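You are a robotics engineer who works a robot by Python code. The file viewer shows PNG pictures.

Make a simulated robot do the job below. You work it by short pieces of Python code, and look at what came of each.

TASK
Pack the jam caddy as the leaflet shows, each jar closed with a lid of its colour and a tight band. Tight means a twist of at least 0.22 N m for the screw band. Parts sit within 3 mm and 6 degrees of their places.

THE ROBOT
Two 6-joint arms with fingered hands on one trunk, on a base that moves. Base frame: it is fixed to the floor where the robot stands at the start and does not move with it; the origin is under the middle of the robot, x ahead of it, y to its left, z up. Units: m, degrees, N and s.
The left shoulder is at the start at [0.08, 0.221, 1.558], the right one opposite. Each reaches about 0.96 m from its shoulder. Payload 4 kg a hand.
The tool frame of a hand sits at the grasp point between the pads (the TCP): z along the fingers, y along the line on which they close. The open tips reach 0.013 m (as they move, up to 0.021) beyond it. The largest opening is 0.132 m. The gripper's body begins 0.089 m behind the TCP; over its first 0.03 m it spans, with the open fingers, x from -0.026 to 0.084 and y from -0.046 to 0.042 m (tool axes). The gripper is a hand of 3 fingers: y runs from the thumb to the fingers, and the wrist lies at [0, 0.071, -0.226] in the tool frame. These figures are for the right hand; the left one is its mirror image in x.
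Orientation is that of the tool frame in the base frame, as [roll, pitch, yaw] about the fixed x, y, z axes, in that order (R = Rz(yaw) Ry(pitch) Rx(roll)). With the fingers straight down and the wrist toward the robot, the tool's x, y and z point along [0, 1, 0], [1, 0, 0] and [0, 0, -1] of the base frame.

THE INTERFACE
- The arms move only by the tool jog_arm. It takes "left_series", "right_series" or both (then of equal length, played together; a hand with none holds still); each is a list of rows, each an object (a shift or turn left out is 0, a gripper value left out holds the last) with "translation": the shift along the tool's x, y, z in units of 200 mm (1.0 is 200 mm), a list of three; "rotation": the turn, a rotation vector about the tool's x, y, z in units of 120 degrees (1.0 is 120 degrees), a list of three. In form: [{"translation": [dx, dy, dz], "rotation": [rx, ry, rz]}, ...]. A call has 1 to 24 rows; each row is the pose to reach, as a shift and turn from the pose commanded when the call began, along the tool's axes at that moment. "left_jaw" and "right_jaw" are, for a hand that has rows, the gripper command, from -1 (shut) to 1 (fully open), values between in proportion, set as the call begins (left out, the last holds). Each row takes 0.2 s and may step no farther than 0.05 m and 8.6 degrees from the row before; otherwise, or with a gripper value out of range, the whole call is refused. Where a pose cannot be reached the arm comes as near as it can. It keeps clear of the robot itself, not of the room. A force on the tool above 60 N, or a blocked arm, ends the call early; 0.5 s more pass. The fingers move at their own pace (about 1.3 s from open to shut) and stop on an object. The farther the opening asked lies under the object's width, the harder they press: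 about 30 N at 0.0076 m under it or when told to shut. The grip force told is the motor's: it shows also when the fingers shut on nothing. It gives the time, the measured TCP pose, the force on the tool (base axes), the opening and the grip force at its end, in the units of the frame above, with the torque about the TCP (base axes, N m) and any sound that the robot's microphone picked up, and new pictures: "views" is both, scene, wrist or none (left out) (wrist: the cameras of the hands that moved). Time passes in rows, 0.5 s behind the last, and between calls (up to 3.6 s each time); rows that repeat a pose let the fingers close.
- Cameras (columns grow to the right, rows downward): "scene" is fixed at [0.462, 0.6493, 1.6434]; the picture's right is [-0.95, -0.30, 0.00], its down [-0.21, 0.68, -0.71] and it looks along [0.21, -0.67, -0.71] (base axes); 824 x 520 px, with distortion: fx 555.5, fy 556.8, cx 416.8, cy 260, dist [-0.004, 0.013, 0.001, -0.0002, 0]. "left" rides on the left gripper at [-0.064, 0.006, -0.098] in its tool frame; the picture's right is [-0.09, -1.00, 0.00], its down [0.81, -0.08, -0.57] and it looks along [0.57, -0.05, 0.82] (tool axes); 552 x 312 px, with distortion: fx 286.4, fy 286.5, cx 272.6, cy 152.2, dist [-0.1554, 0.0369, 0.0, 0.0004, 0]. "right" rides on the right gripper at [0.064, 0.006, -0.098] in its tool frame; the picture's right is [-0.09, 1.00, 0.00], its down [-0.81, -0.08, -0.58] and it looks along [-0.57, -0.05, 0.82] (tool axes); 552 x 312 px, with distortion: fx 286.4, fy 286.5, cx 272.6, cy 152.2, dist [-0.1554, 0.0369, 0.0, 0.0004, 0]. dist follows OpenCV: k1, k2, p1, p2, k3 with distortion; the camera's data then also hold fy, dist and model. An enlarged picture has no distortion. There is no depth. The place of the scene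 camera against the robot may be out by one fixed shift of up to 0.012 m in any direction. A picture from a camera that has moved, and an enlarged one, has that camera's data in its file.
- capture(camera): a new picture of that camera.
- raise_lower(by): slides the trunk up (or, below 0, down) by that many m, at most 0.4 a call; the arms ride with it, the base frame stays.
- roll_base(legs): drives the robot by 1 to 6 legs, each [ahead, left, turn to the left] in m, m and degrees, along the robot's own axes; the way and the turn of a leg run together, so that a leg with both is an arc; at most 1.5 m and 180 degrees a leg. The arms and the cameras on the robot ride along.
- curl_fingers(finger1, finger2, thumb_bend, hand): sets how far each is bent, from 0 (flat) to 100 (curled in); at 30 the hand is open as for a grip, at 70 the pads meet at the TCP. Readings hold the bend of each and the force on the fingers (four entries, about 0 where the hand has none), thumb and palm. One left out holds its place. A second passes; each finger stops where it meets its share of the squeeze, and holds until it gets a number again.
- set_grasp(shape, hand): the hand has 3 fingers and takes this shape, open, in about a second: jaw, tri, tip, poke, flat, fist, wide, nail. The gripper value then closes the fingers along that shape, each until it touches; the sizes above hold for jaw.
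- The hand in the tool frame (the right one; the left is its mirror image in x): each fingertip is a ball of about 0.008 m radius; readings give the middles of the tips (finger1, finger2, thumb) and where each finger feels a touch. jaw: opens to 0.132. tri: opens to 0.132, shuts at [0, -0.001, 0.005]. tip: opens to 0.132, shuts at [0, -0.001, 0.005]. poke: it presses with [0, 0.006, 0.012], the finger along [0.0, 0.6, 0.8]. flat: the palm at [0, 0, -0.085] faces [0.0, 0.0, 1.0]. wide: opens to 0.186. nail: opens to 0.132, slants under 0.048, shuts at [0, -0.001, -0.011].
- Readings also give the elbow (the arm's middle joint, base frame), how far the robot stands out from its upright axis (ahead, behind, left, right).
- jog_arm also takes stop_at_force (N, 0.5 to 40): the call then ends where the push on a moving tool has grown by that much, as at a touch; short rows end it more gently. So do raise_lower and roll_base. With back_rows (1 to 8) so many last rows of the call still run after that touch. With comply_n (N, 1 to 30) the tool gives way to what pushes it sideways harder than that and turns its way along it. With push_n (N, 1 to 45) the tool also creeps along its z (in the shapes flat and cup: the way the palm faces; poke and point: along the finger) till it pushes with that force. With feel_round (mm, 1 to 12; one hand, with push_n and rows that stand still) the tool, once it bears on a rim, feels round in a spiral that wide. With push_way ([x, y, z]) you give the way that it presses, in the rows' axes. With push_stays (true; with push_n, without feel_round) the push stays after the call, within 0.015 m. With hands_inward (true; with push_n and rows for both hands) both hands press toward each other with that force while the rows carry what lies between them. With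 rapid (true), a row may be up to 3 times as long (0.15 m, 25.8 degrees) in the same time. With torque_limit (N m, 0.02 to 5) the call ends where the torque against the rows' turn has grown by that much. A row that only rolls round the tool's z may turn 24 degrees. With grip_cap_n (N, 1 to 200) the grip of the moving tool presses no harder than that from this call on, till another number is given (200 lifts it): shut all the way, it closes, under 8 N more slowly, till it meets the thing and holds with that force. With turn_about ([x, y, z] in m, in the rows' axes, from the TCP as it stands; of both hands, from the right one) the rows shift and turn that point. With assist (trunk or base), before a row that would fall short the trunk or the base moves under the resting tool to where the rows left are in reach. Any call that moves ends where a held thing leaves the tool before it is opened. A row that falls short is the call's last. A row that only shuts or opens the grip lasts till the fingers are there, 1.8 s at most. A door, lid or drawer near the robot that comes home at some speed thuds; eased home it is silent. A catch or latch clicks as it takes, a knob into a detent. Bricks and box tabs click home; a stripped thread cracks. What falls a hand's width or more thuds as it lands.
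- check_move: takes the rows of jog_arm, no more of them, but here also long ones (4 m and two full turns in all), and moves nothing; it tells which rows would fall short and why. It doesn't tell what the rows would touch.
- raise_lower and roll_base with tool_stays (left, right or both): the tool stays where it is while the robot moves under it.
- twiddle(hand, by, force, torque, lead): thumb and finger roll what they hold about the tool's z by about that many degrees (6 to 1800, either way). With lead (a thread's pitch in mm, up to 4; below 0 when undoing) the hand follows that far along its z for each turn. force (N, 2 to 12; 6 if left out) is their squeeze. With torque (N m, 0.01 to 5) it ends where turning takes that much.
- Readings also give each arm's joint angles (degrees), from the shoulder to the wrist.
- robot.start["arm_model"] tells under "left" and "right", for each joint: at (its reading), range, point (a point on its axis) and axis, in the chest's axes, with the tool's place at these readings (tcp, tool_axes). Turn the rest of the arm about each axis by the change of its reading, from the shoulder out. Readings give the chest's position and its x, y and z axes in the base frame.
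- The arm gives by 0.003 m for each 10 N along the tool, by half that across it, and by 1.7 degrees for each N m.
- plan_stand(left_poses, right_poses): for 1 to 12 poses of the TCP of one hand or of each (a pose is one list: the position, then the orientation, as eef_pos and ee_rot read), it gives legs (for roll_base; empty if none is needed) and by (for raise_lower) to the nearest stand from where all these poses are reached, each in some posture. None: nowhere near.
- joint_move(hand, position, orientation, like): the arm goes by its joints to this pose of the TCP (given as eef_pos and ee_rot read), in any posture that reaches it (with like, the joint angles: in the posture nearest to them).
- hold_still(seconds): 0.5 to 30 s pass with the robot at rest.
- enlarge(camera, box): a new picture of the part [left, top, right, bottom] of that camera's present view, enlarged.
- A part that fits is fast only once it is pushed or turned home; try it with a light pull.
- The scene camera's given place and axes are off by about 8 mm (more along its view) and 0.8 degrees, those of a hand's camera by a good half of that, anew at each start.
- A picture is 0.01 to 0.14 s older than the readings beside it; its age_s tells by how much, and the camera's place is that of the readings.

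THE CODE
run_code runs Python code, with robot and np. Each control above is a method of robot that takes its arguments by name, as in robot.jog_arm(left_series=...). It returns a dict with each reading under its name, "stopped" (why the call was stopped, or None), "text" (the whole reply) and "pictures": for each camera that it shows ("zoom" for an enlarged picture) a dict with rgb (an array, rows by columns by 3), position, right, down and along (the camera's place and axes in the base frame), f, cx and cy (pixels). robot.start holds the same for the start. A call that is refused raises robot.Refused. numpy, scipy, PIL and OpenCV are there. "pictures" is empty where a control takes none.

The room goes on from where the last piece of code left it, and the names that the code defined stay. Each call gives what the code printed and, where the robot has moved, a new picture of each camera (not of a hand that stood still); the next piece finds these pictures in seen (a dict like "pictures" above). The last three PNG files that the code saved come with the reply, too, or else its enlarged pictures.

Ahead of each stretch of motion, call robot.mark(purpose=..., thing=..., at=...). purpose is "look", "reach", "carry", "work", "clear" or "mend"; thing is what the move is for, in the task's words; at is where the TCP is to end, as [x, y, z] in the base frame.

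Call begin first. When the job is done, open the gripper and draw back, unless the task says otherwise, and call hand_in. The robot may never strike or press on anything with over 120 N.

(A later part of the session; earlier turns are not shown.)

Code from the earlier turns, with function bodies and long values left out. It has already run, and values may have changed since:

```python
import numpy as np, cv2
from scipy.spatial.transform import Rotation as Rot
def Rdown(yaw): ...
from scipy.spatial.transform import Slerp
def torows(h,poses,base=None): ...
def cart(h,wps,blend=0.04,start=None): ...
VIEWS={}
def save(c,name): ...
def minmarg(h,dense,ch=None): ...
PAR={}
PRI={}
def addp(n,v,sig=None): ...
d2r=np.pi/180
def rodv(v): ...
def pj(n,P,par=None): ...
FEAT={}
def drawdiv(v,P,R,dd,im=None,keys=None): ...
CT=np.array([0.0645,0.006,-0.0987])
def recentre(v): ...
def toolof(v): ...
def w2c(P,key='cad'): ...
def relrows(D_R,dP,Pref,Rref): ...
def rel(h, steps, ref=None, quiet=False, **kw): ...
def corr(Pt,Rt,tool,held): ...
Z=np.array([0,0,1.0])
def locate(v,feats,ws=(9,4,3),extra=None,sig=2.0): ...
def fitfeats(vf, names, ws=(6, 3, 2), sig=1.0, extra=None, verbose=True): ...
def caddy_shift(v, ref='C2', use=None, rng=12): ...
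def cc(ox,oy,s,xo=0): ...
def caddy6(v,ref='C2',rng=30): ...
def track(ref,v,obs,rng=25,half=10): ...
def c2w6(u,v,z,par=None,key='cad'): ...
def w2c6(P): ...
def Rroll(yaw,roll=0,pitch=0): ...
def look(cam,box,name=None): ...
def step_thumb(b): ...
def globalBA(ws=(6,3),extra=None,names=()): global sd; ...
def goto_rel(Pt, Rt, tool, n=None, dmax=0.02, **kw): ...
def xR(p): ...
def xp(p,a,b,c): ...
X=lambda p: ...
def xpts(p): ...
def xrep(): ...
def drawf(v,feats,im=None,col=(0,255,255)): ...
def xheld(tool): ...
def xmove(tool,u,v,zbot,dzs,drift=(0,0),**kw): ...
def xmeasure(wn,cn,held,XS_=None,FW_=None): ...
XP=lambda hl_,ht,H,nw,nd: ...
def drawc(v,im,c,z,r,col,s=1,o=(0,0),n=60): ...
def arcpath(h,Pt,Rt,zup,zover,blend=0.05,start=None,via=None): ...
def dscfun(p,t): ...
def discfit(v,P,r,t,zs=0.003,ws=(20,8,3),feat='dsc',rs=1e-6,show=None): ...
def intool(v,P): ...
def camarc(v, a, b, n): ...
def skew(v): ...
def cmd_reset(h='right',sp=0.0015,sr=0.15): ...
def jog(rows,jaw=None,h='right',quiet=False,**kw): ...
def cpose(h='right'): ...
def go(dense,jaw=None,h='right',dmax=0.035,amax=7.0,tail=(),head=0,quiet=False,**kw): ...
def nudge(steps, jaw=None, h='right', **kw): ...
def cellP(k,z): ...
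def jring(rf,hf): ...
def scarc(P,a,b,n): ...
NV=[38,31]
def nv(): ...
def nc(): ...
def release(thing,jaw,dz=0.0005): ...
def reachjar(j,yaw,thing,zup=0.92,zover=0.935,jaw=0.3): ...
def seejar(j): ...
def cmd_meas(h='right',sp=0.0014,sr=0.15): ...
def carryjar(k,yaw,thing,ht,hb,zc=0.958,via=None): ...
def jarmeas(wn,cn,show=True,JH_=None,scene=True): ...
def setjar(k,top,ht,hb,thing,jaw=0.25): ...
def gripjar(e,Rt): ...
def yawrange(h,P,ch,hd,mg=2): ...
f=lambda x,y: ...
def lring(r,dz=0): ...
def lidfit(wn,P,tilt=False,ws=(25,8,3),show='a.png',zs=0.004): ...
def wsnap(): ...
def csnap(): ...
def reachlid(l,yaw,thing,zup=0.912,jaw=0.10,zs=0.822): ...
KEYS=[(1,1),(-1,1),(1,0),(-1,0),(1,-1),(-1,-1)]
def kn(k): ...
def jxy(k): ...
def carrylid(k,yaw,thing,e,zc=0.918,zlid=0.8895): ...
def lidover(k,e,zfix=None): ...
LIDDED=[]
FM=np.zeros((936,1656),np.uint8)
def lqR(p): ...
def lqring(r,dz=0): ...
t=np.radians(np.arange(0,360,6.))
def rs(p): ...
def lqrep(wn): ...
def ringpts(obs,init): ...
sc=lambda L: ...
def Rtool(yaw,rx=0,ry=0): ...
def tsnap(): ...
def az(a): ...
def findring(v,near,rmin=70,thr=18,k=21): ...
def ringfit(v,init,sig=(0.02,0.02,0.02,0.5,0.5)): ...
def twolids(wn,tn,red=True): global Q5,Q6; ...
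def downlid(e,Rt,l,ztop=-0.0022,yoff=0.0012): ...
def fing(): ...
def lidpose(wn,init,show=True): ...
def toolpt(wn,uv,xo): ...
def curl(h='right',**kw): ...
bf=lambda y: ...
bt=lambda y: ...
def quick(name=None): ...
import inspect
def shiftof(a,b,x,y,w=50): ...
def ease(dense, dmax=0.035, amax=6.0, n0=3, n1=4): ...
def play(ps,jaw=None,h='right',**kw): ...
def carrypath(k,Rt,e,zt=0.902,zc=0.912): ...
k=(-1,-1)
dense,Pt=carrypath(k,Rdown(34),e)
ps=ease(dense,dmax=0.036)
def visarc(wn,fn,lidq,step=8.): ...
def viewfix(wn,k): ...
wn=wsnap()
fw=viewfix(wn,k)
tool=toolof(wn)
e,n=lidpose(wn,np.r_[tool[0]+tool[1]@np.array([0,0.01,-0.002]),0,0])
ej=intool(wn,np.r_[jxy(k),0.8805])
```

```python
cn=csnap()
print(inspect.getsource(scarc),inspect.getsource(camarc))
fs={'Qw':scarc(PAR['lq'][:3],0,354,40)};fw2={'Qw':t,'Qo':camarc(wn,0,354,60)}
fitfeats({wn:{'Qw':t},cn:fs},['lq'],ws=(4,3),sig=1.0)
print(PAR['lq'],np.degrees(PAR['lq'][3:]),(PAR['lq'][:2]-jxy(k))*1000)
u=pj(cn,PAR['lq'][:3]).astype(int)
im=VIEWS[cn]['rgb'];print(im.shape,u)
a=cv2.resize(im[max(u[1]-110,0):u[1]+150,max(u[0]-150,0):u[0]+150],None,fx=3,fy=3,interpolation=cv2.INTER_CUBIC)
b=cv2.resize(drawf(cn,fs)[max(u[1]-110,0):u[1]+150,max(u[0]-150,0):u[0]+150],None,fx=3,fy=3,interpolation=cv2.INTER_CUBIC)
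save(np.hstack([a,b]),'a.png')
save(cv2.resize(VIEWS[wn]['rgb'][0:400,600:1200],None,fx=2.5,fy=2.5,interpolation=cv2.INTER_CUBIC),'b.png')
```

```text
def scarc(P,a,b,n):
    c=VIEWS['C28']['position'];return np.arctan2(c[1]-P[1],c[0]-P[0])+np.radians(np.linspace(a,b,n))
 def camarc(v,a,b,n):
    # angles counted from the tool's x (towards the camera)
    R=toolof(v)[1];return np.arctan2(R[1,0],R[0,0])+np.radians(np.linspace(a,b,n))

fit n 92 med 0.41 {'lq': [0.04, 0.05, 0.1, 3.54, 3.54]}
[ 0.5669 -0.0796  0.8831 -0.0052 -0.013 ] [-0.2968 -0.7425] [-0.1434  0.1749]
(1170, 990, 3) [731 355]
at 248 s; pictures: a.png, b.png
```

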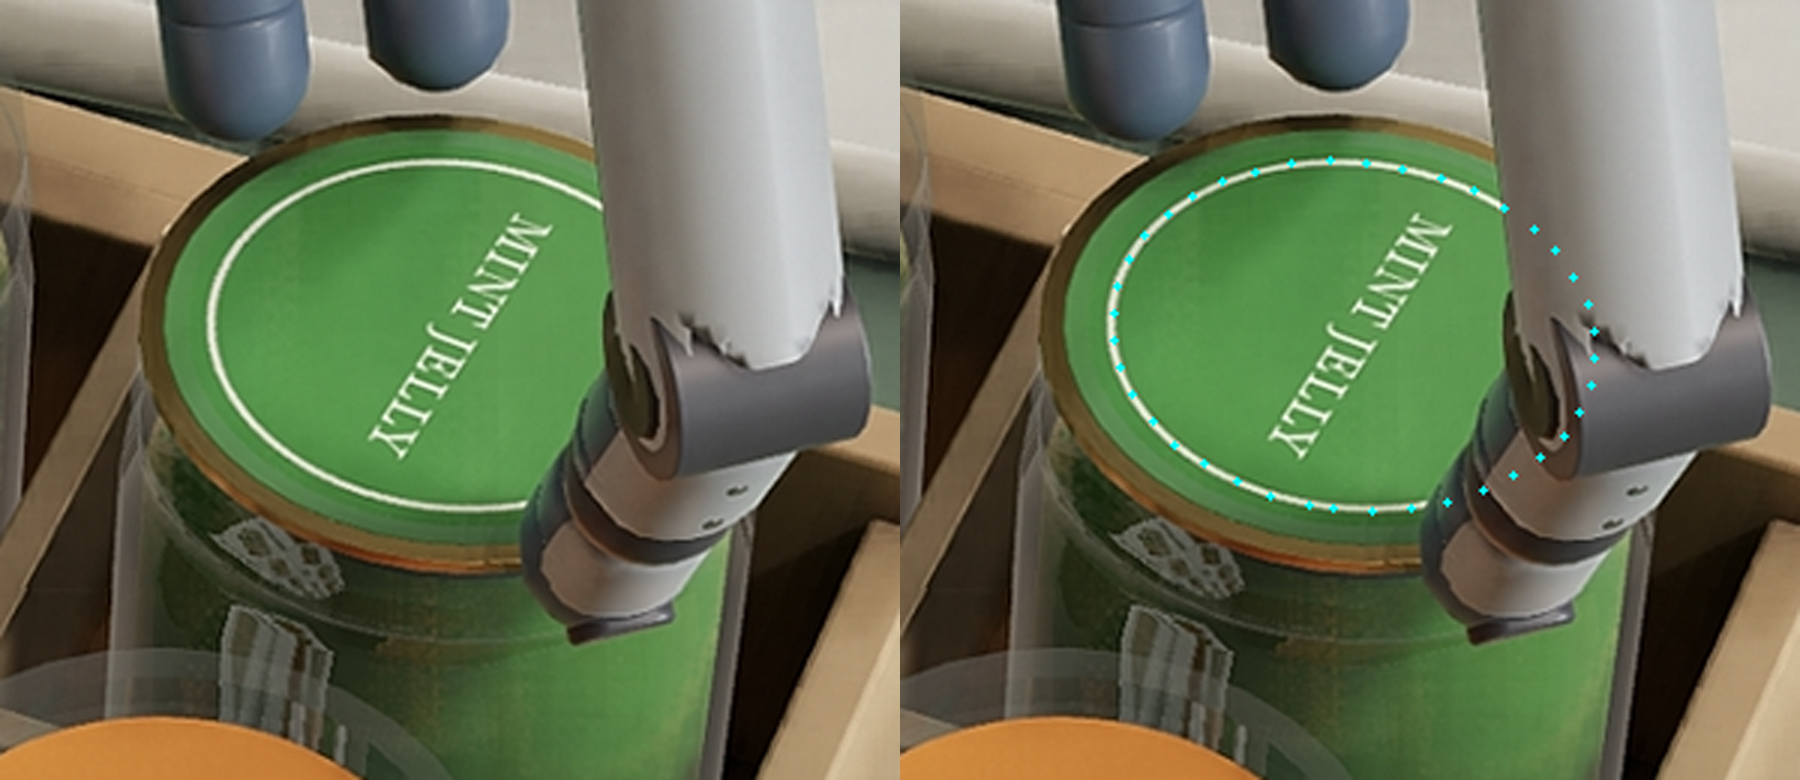

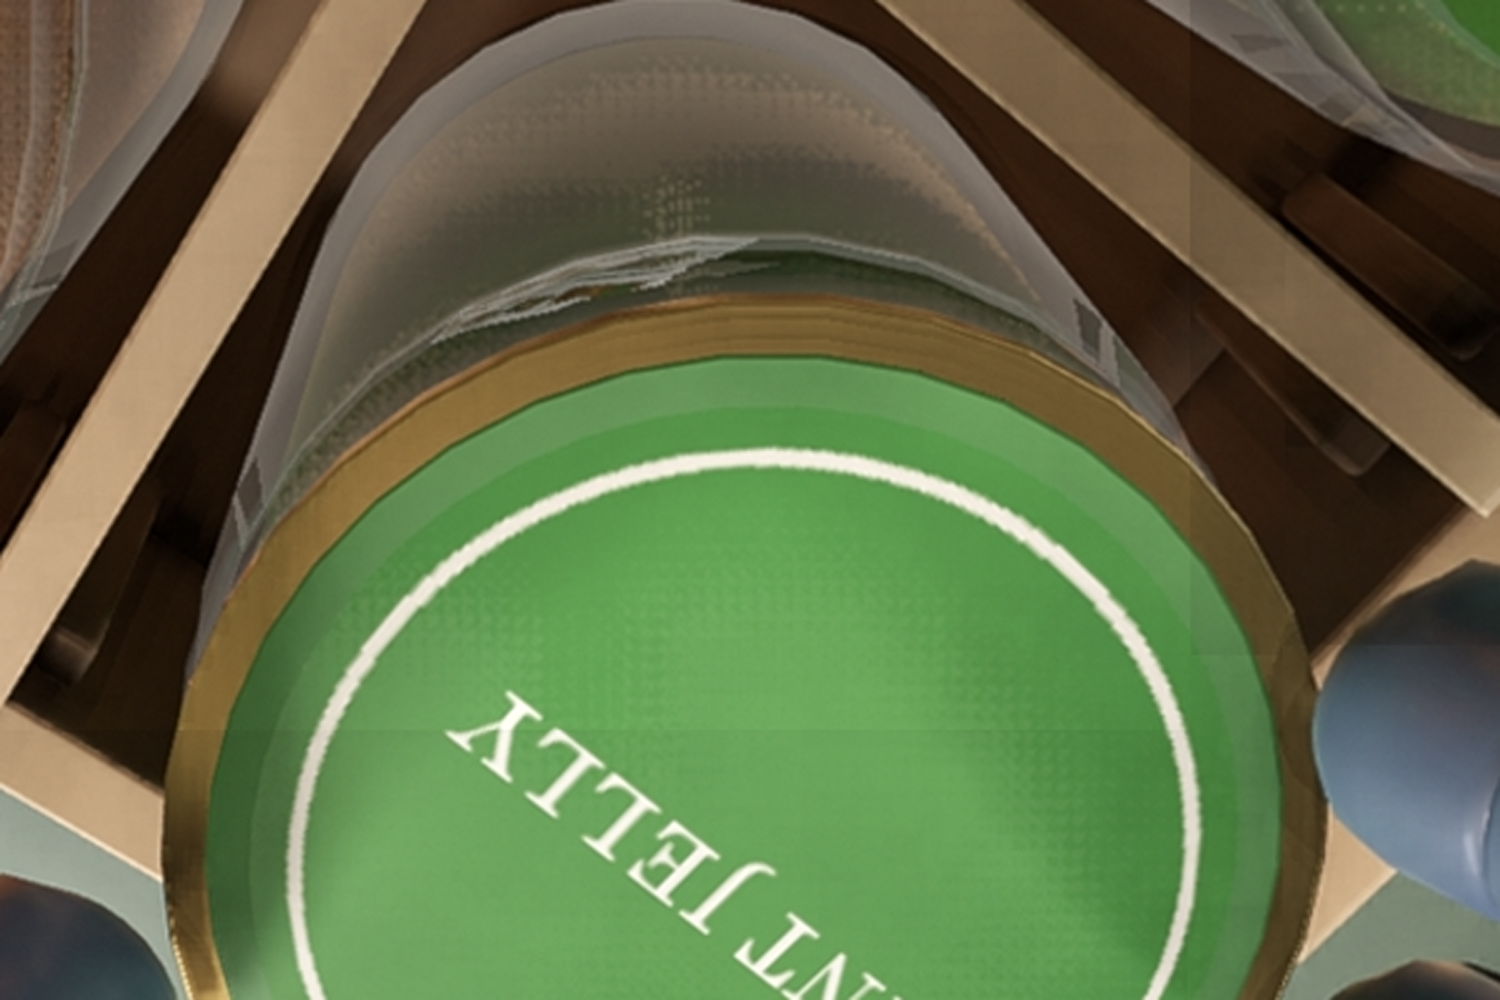

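```python
print(FEAT['Qw'],FEAT['Lw'])
def mkW(k):
    n='w'+kn(k);addp(n,PAR['lq'][:3],[0.002]*3)
    FEAT['W'+kn(k)]=((lambda p,tq,n=n:FEAT['Qw'][0]({'lq':np.r_[p[n],0,0],**{q:p[q] for q in p if q!='lq'}},tq)),)+tuple(FEAT['Qw'][1:])
    LIDDED.append(k)
mkW(k);print(np.abs(FEAT['W'+kn(k)][0](PAR,t)-FEAT['Qw'][0](PAR,t)).max())
YC=0.0072
def levelfit(wn,P,show=True):
    ringfit(wn,np.r_[P,0,0],sig=(0.02,0.02,0.001,0.005,0.005));e=intool(wn,PAR['lq'][:3])
    print('lid',np.round(PAR['lq'][:3],4),'in tool',np.round(e*1000,1))
    if show: save(drawf(wn,{'Qw':t,'Qo':t})[:800,200:1500],'a.png')
    return e
def reachlid2(l,yaw,thing,zup=0.912):
    Rt=Rtool(yaw,-2);Pt=np.r_[PAR[l],0.8024]-Rt@np.array([0,YC,-0.002])+Z*0.023
    P0,R0=cpose();f=float(np.clip((P0[1]+0.17)/(P0[1]-Pt[1]),0.15,0.6))
    dense=arcpath('right',Pt,Rt,zup,0.85,blend=0.025,start=(P0,R0),via=[(np.r_[P0[:2]+(Pt-P0)[:2]*f,zup],f)])
    m=minmarg('right',dense);print('margin',m);assert m>2
    robot.mark(purpose='reach',thing=thing,at=[float(x) for x in Pt-Z*0.023])
    play(ease(dense,dmax=0.044,amax=7.5,n0=2,n1=3))
    wn=wsnap();e=levelfit(wn,np.r_[PAR[l],0.8024]);return e,toolof(wn)[1]
P0,_=cpose();robot.mark(purpose='clear',thing='green lid',at=[float(x) for x in P0+Z*0.015])
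curl(finger1=bf(48.6),finger2=bf(48.6),thumb_bend=bt(-37.5))
e,Rt=reachlid2('l6',-38,'orange lid');fing()
```

```text
(<function lqring.<locals>.fun at 0x7fcd805b3a60>, {}, 'ridge') (<function lring.<locals>.fun at 0x7fcd80787060>, {}, 'ridge')
0.00035418779954676793
t 248.9 stop None
  right [0.561, -0.0705, 0.8954] [-179.8, 0.0, 33.9] F [-0.1, 0.5, -0.8] T [-0.01, 0.0, -0.01] w 0.0728 g 0.2 q [13.2, 13.7, 0.0, 95.6, 38.9, -95.8, 113.2]
tips [ 48.4  48.3 -38.1] [5.7 5.  3.8] sum 86.4 forces [0.0, 0.0, 0.0, 0.0, 0.1, 0.0] touch 
[45.0, 45.0, 52.0]
margin 10.162061737704107
t 252.5 stop None
  right [0.5144, -0.5617, 0.8242] [177.9, -0.1, -37.9] F [0.1, 0.1, -0.3] T [0.02, 0.0, -0.04] w 0.0729 g 0.1 q [98.1, -24.0, 0.0, 121.9, 38.1, -95.2, 95.8]
lid [ 0.5126 -0.5639  0.8012] in tool [ 0.2  2.  22.4]
tips [ 48.4  48.3 -38.1] [5.7 5.  4.7] sum 86.4 forces [0.0, 0.0, 0.0, 0.0, 0.1, 0.0] touch
at 253 s; pictures: scene, right, a.png
```

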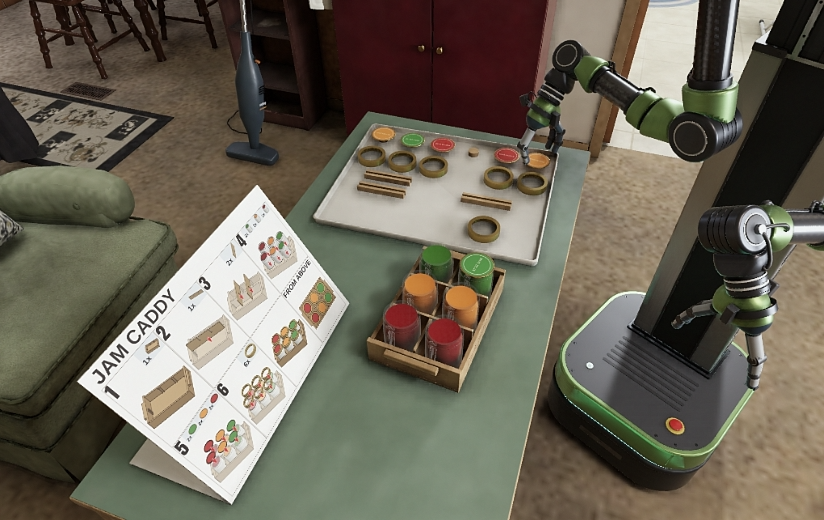

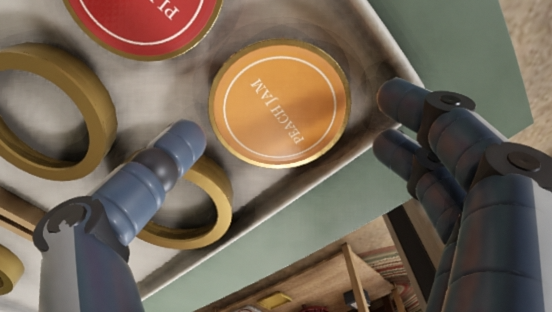

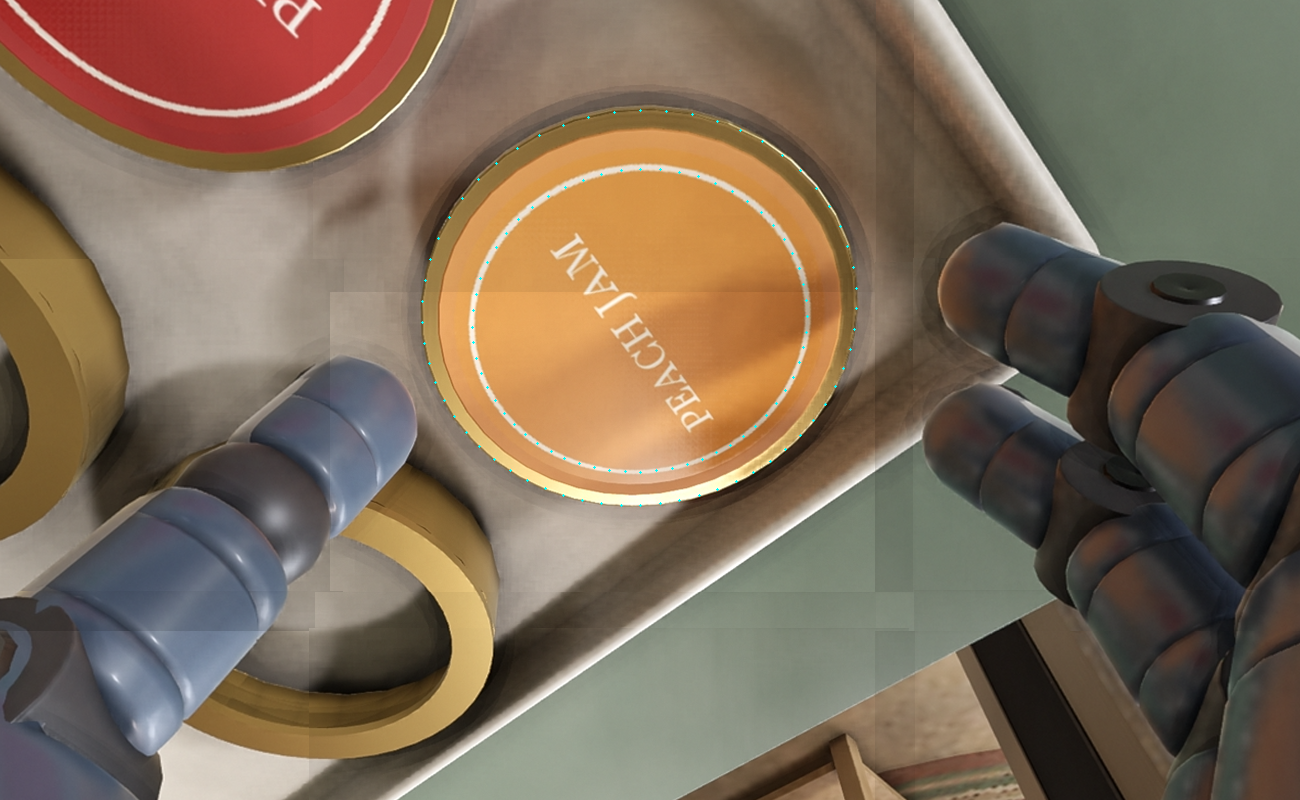

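```python
def downlid2(e,Rt,l,zt=-0.0018):
    d=Rt@(e-np.array([0,YC,zt]));dz=-d[2];d[2]=0
    n=np.linalg.norm(d);d=d*max(n-0.0007,0)/max(n,1e-9);print('shift',np.round(d*1000,1),round(dz*1000,1))
    r=nudge([d*k-Z*dz*f for k,f in ((0.7,0.06),(1,0.2),(1,0.42),(1,0.63),(1,0.8),(1,0.92),(1,0.98),(1,1.0))],stop_at_force=2.5)
    wn=wsnap();e=levelfit(wn,np.r_[PAR[l],0.8021]);fing();return e
e=downlid2(e,Rt,'l6')
```

```text
shift [2.4 2.7 0. ] 24.3
t 254.7 stop None
  right [0.5194, -0.5561, 0.8012] [177.9, -0.1, -37.9] F [-0.5, -0.2, 0.5] T [0.01, 0.02, 0.0] w 0.0733 g 0.1 q [96.4, -23.8, 0.0, 118.0, 37.9, -91.3, 94.9]
lid [ 0.5124 -0.5641  0.8014] in tool [-0.9  9.5  0.5]
tips [ 48.4  48.3 -38.1] [5.7 5.  4.7] sum 86.4 forces [0.0, 0.1, 0.0, 0.1, 0.0, 0.0] touch
at 255 s; pictures: scene, right, a.png
```

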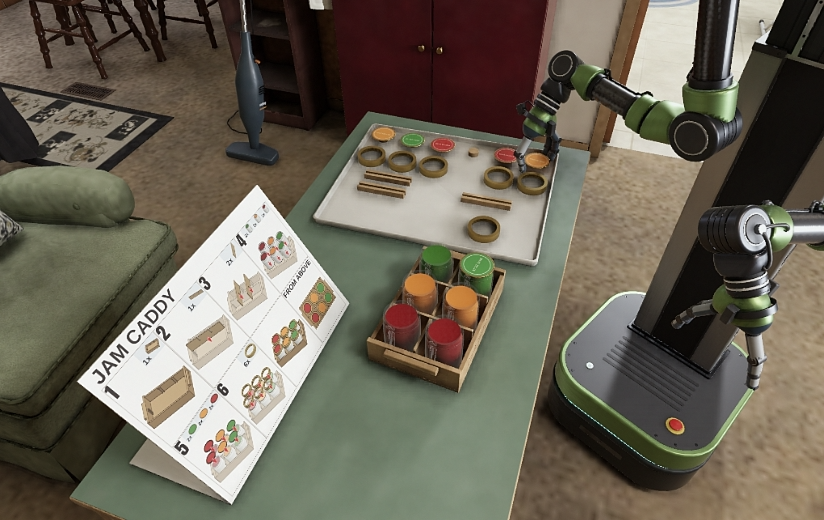

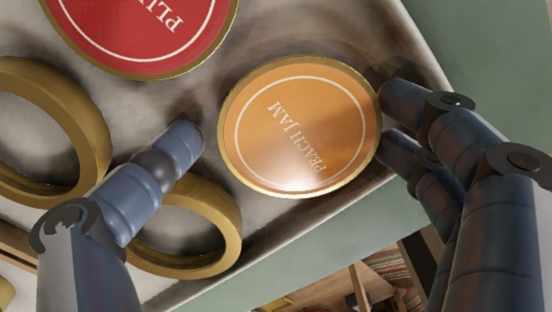

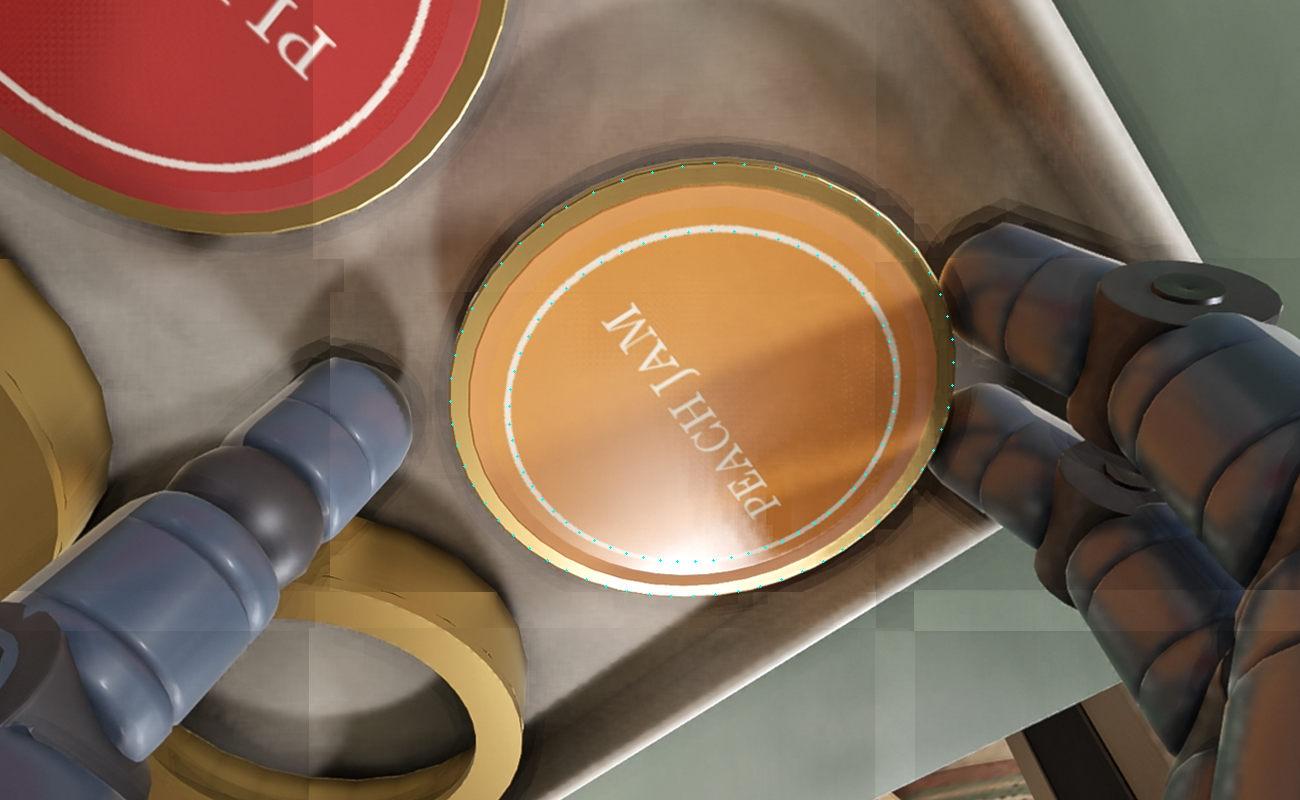

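```python
wn='WR%d'%NV[0]
e,n=lidpose(wn,np.r_[PAR['l6'],0.802,0,0]);print(toolof(wn)[0],cpose()[0])
def outerfit(wn):
    fitfeats({wn:{'Qw':t,'Qo':camarc(wn,100,260,30)}},['lq'],ws=(4,3),sig=1.0,verbose=False)
    tool=toolof(wn);e=intool(wn,PAR['lq'][:3]);n=tool[1].T@lqR(PAR)[:,2]
    print(np.round(e*1000,1),np.round(np.degrees([np.arctan2(n[1],-n[2]),np.arctan2(n[0],-n[2])]),1))
outerfit(wn)
save(cv2.resize(VIEWS[wn]['rgb'][150:650,400:1400],None,fx=1.8,fy=1.8,interpolation=cv2.INTER_CUBIC),'a.png')
```

```text
lid in tool [-0.9  9.5  0.6] tilt about x,y [2.1 0.4] top z at f1,f2,thumb [ 1.8  1.7 -0.6] world [ 0.5123 -0.5641  0.8012]
[ 0.5189 -0.5571  0.8015] [ 0.5188 -0.557   0.8   ]
[-0.9  9.5  0.5] [1.7 0.4]
at 255 s; pictures: a.png
```

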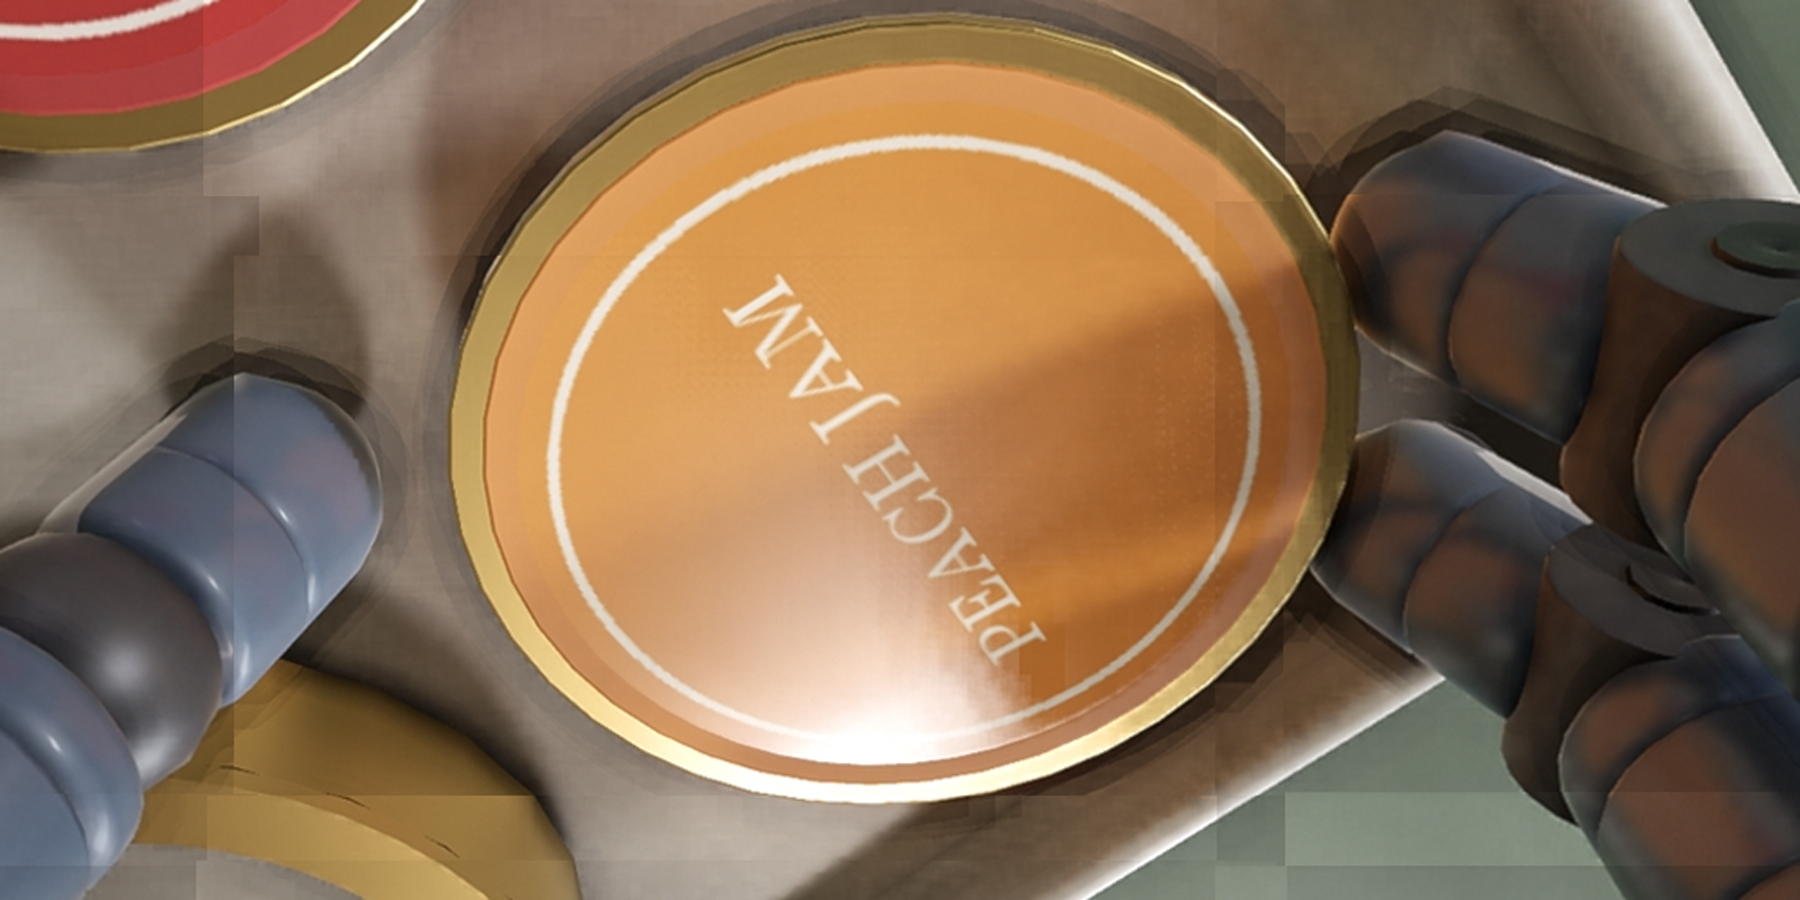

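```python
P0,R0=cpose();Rx=rodv(R0[:,0]*1.0*d2r)
print(np.round(Rot.from_matrix(Rx@R0).as_euler('xyz',degrees=True),1))
nudge([(-Z*0.0012,Rx),(-Z*0.0018,Rx)],stop_at_force=2)
wn=wsnap();e,n=lidpose(wn,np.r_[PAR['l6'],0.802,0,0])
```

```text
[178.9  -0.1 -38. ]
t 255.8 stop stopped in row 2 (right hand): the force on the tool changed by as much as was asked; the commanded pose now lies on the row's line, as far along as the tool got
  right [0.5192, -0.5562, 0.801] [179.1, -0.2, -38.0] F [-0.6, -0.1, 0.2] T [-0.01, 0.03, 0.01] w 0.0723 g 0.0 q [97.5, -23.9, 0.0, 117.8, 39.0, -91.6, 93.8]
    ["stopped in row 2 (right hand): the force on the tool changed by as much as was asked; the commanded pose now lies on the row's line, as far along as the tool got"]
lid in tool [ 0.3  9.3 -1.3] tilt about x,y [ 1.  -0.2] top z at f1,f2,thumb [-0.7 -0.7 -1.9] world [ 0.5135 -0.5636  0.8029]
at 256 s; pictures: scene, a.png
```

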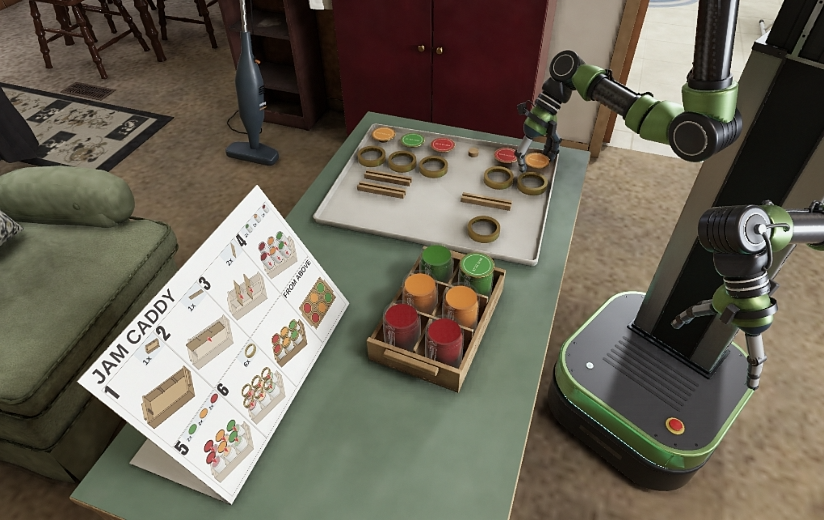

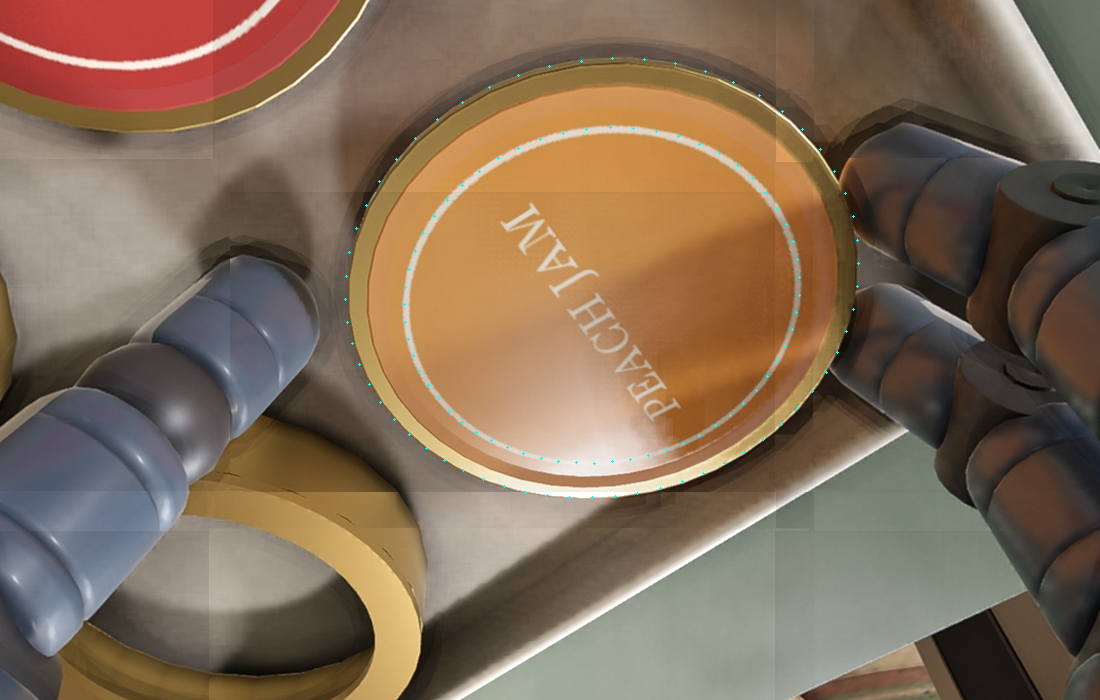

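```python
def lp2(wn,init,show=True):
    ringfit(wn,init)
    fitfeats({wn:{'Qw':t,'Qo':camarc(wn,100,260,40)}},['lq'],ws=(5,3),sig=1.0,verbose=False)
    tool=toolof(wn);e=intool(wn,PAR['lq'][:3]);n=tool[1].T@lqR(PAR)[:,2]
    zf=lambda x,y:e[2]-(n[0]*(x-e[0])+n[1]*(y-e[1]))/n[2]
    print('lid in tool',np.round(e*1000,1),'tilt about x,y',np.round(np.degrees([np.arctan2(n[1],-n[2]),np.arctan2(n[0],-n[2])]),1),'top z at f1,f2,thumb',np.round([zf(0.01,e[1]+0.031)*1000,zf(-0.01,e[1]+0.031)*1000,zf(0,e[1]-0.033)*1000],1),'world',np.round(PAR['lq'][:3],4))
    if show: save(drawf(wn,{'Qw':t,'Qo':t})[100:800,300:1400],'a.png')
    return e,n
e,n=lp2(wn,np.r_[PAR['l6'],0.802,0,0],False)
curl(finger1=bf(46.0),finger2=bf(46.0),thumb_bend=bt(-32.0))
wn=wsnap();e,n=lp2(wn,np.r_[PAR['l6'],0.803,0,0])
```

```text
lid in tool [ 0.1  9.3 -0.9] tilt about x,y [0.6 0.3] top z at f1,f2,thumb [-0.5 -0.6 -1.2] world [ 0.5133 -0.5635  0.8025]
t 256.8 stop None
  right [0.5193, -0.5562, 0.8012] [179.1, -0.2, -38.0] F [0.7, -0.9, 0.3] T [0.01, 0.02, -0.02] w 0.0663 g 0.1 q [97.4, -23.9, 0.0, 117.9, 39.0, -91.6, 93.9]
tips [ 45.8  46.4 -33.7] [5.2 4.  3.8] sum 79.8 forces [0.0, 0.0, 0.0, 0.0, 0.0, 0.1] touch 
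[47.0, 47.0, 55.0]
lid in tool [ 0.3  7.8 -0.7] tilt about x,y [0.6 0.3] top z at f1,f2,thumb [-0.4 -0.5 -1.1] world [ 0.5145 -0.5625  0.8026]
at 257 s; pictures: scene, right, a.png
```

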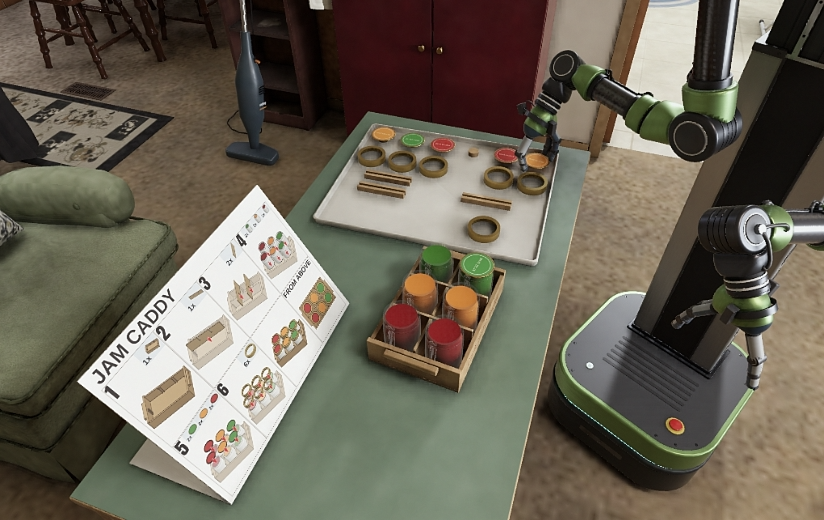

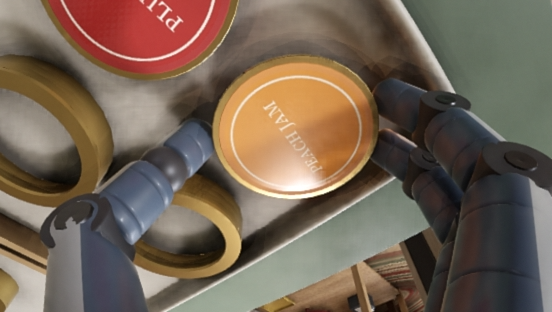

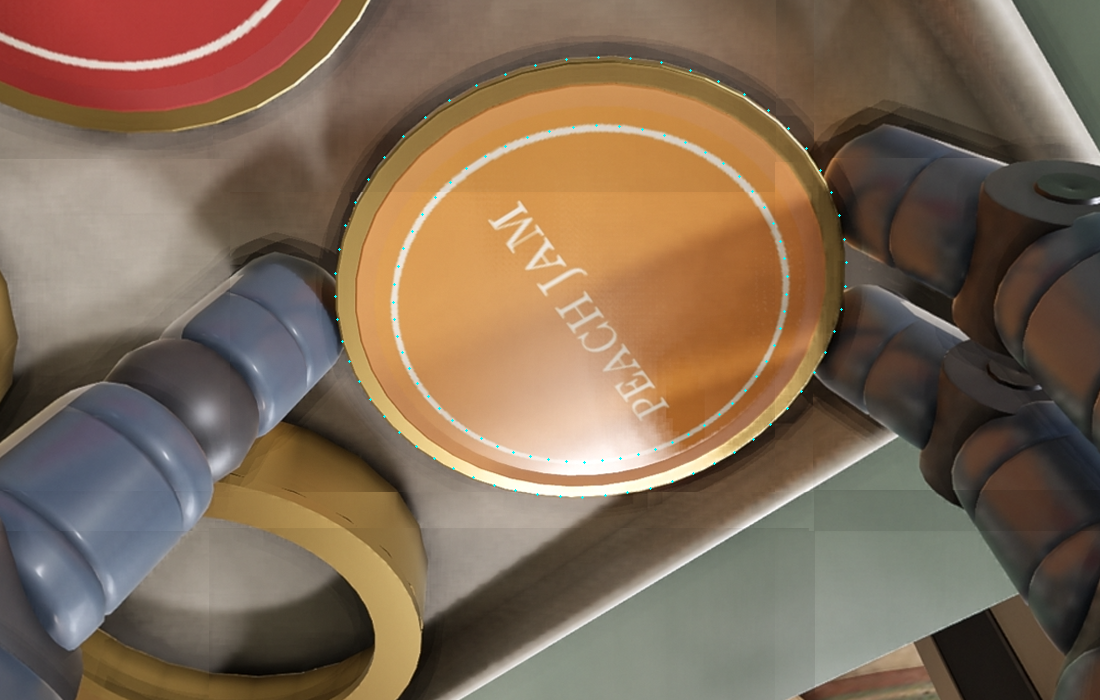

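```python
curl(finger1=bf(44.0),finger2=bf(43.8),thumb_bend=bt(-29.8))
wn=wsnap();e,n=lp2(wn,np.r_[PAR['l6'],0.805,0,0])
```

```text
t 257.7 stop None
  right [0.5193, -0.5562, 0.8011] [179.1, -0.2, -38.0] F [-0.6, 0.4, -0.3] T [-0.01, 0.0, 0.02] w 0.0615 g 0.3 q [97.4, -23.9, 0.0, 117.9, 39.0, -91.6, 93.9]
tips [ 45.2  45.2 -30.9] [6.1 5.6 4.5] sum 76.1 forces [0.1, 0.1, 0.0, 0.1, 0.2, 0.0] touch 
[48.0, 48.0, 57.0]
lid in tool [ 0.8  9.8 -3.1] tilt about x,y [-3.5  1.6] top z at f1,f2,thumb [-4.7 -5.3 -1.1] world [ 0.5137 -0.5644  0.8049]
at 258 s; pictures: scene, right, a.png
```

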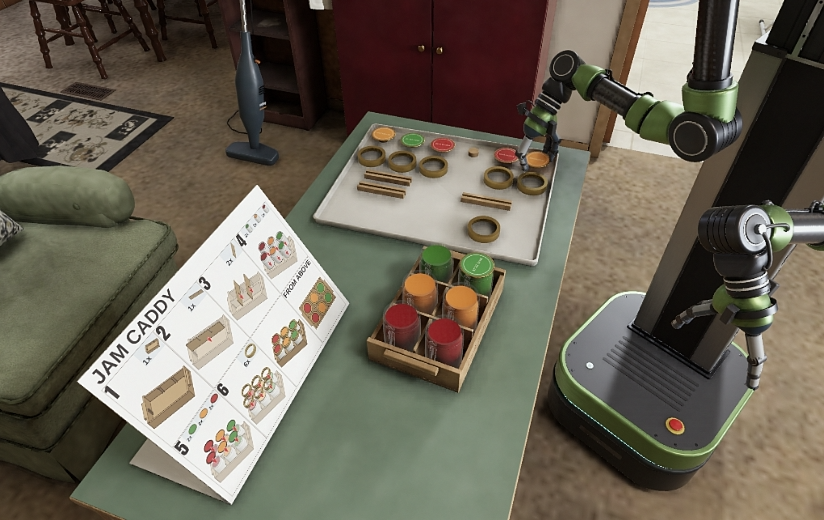

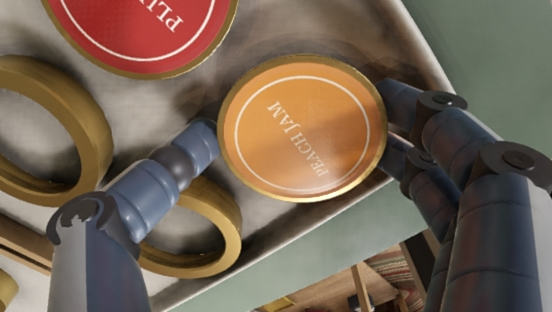

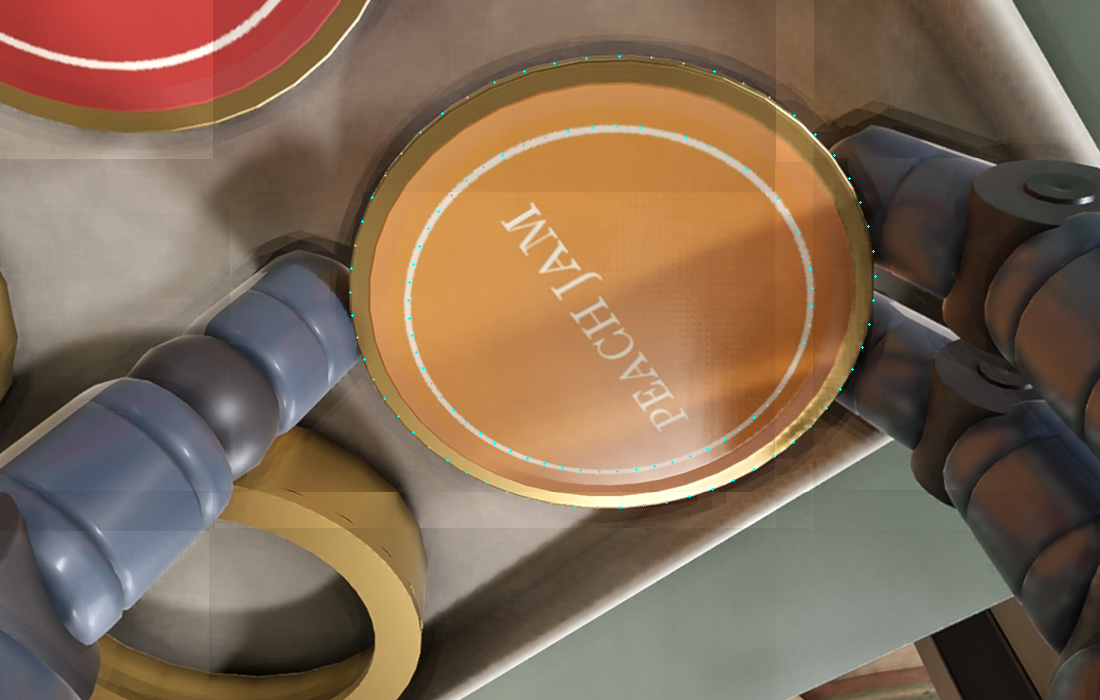

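```python
def carry2(k,yaw,thing,e,zt=0.901):
    dense,Pt=carrypath(k,Rdown(yaw),np.r_[e[0]*0.5,e[1]-0.0005,0],zt=zt);ps=ease(dense,dmax=0.038)
    robot.mark(purpose='carry',thing=thing,at=[float(x) for x in np.r_[Pt[:2],0.893]])
    print(len(ps),'rows');r=play(ps);fing()
    return overjar(k,e)
def overjar(k,e):
    wn=wsnap();tool=toolof(wn)
    ringfit(wn,np.r_[tool[0]+tool[1]@e,0,0]);fw=viewfix(wn,k);tool=toolof(wn)
    e,n=lp2(wn,np.r_[tool[0]+tool[1]@e,0,0],show=False)
    ej=intool(wn,np.r_[jxy(k),0.8805]);print('jar mouth in tool',np.round(ej*1000,1),'verr',np.round(PAR['v_'+wn][:3]*1000,1),list(fw))
    save(drawf(wn,{'Qw':t,'Qo':t,kn(k):t,**fw})[:750],'a.png')
    return e,ej,tool[1]
k=(-1,0);e,ej,Rt=carry2(k,38.6,'orange lid',e)
```

```text
margin 10.00135185053756
20 rows
t 262.1 stop None
  right [0.5697, 0.0084, 0.8992] [180.0, 0.0, 38.4] F [0.2, -0.1, 0.3] T [0.0, -0.01, -0.01] w 0.0615 g 0.8 q [8.1, 25.1, 0.0, 79.3, 38.4, -91.6, 110.5]
tips [ 45.2  45.2 -30.9] [6.1 5.6 4.5] sum 76.1 forces [0.1, 0.0, 0.0, 0.1, 0.1, 0.0] touch 
fit n 33 med 0.43 {}
lid in tool [ 0.9  9.9 -3.6] tilt about x,y [-2.6  0. ] top z at f1,f2,thumb [-5.  -5.  -2.1] world [0.5764 0.0017 0.9023]
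jar mouth in tool [ 1.6 10.1 18.2] verr [ 0.2 -1.  -0.6] ['J-11', 'J10', 'WJ-1-1']
at 262 s; pictures: scene, right, a.png
```

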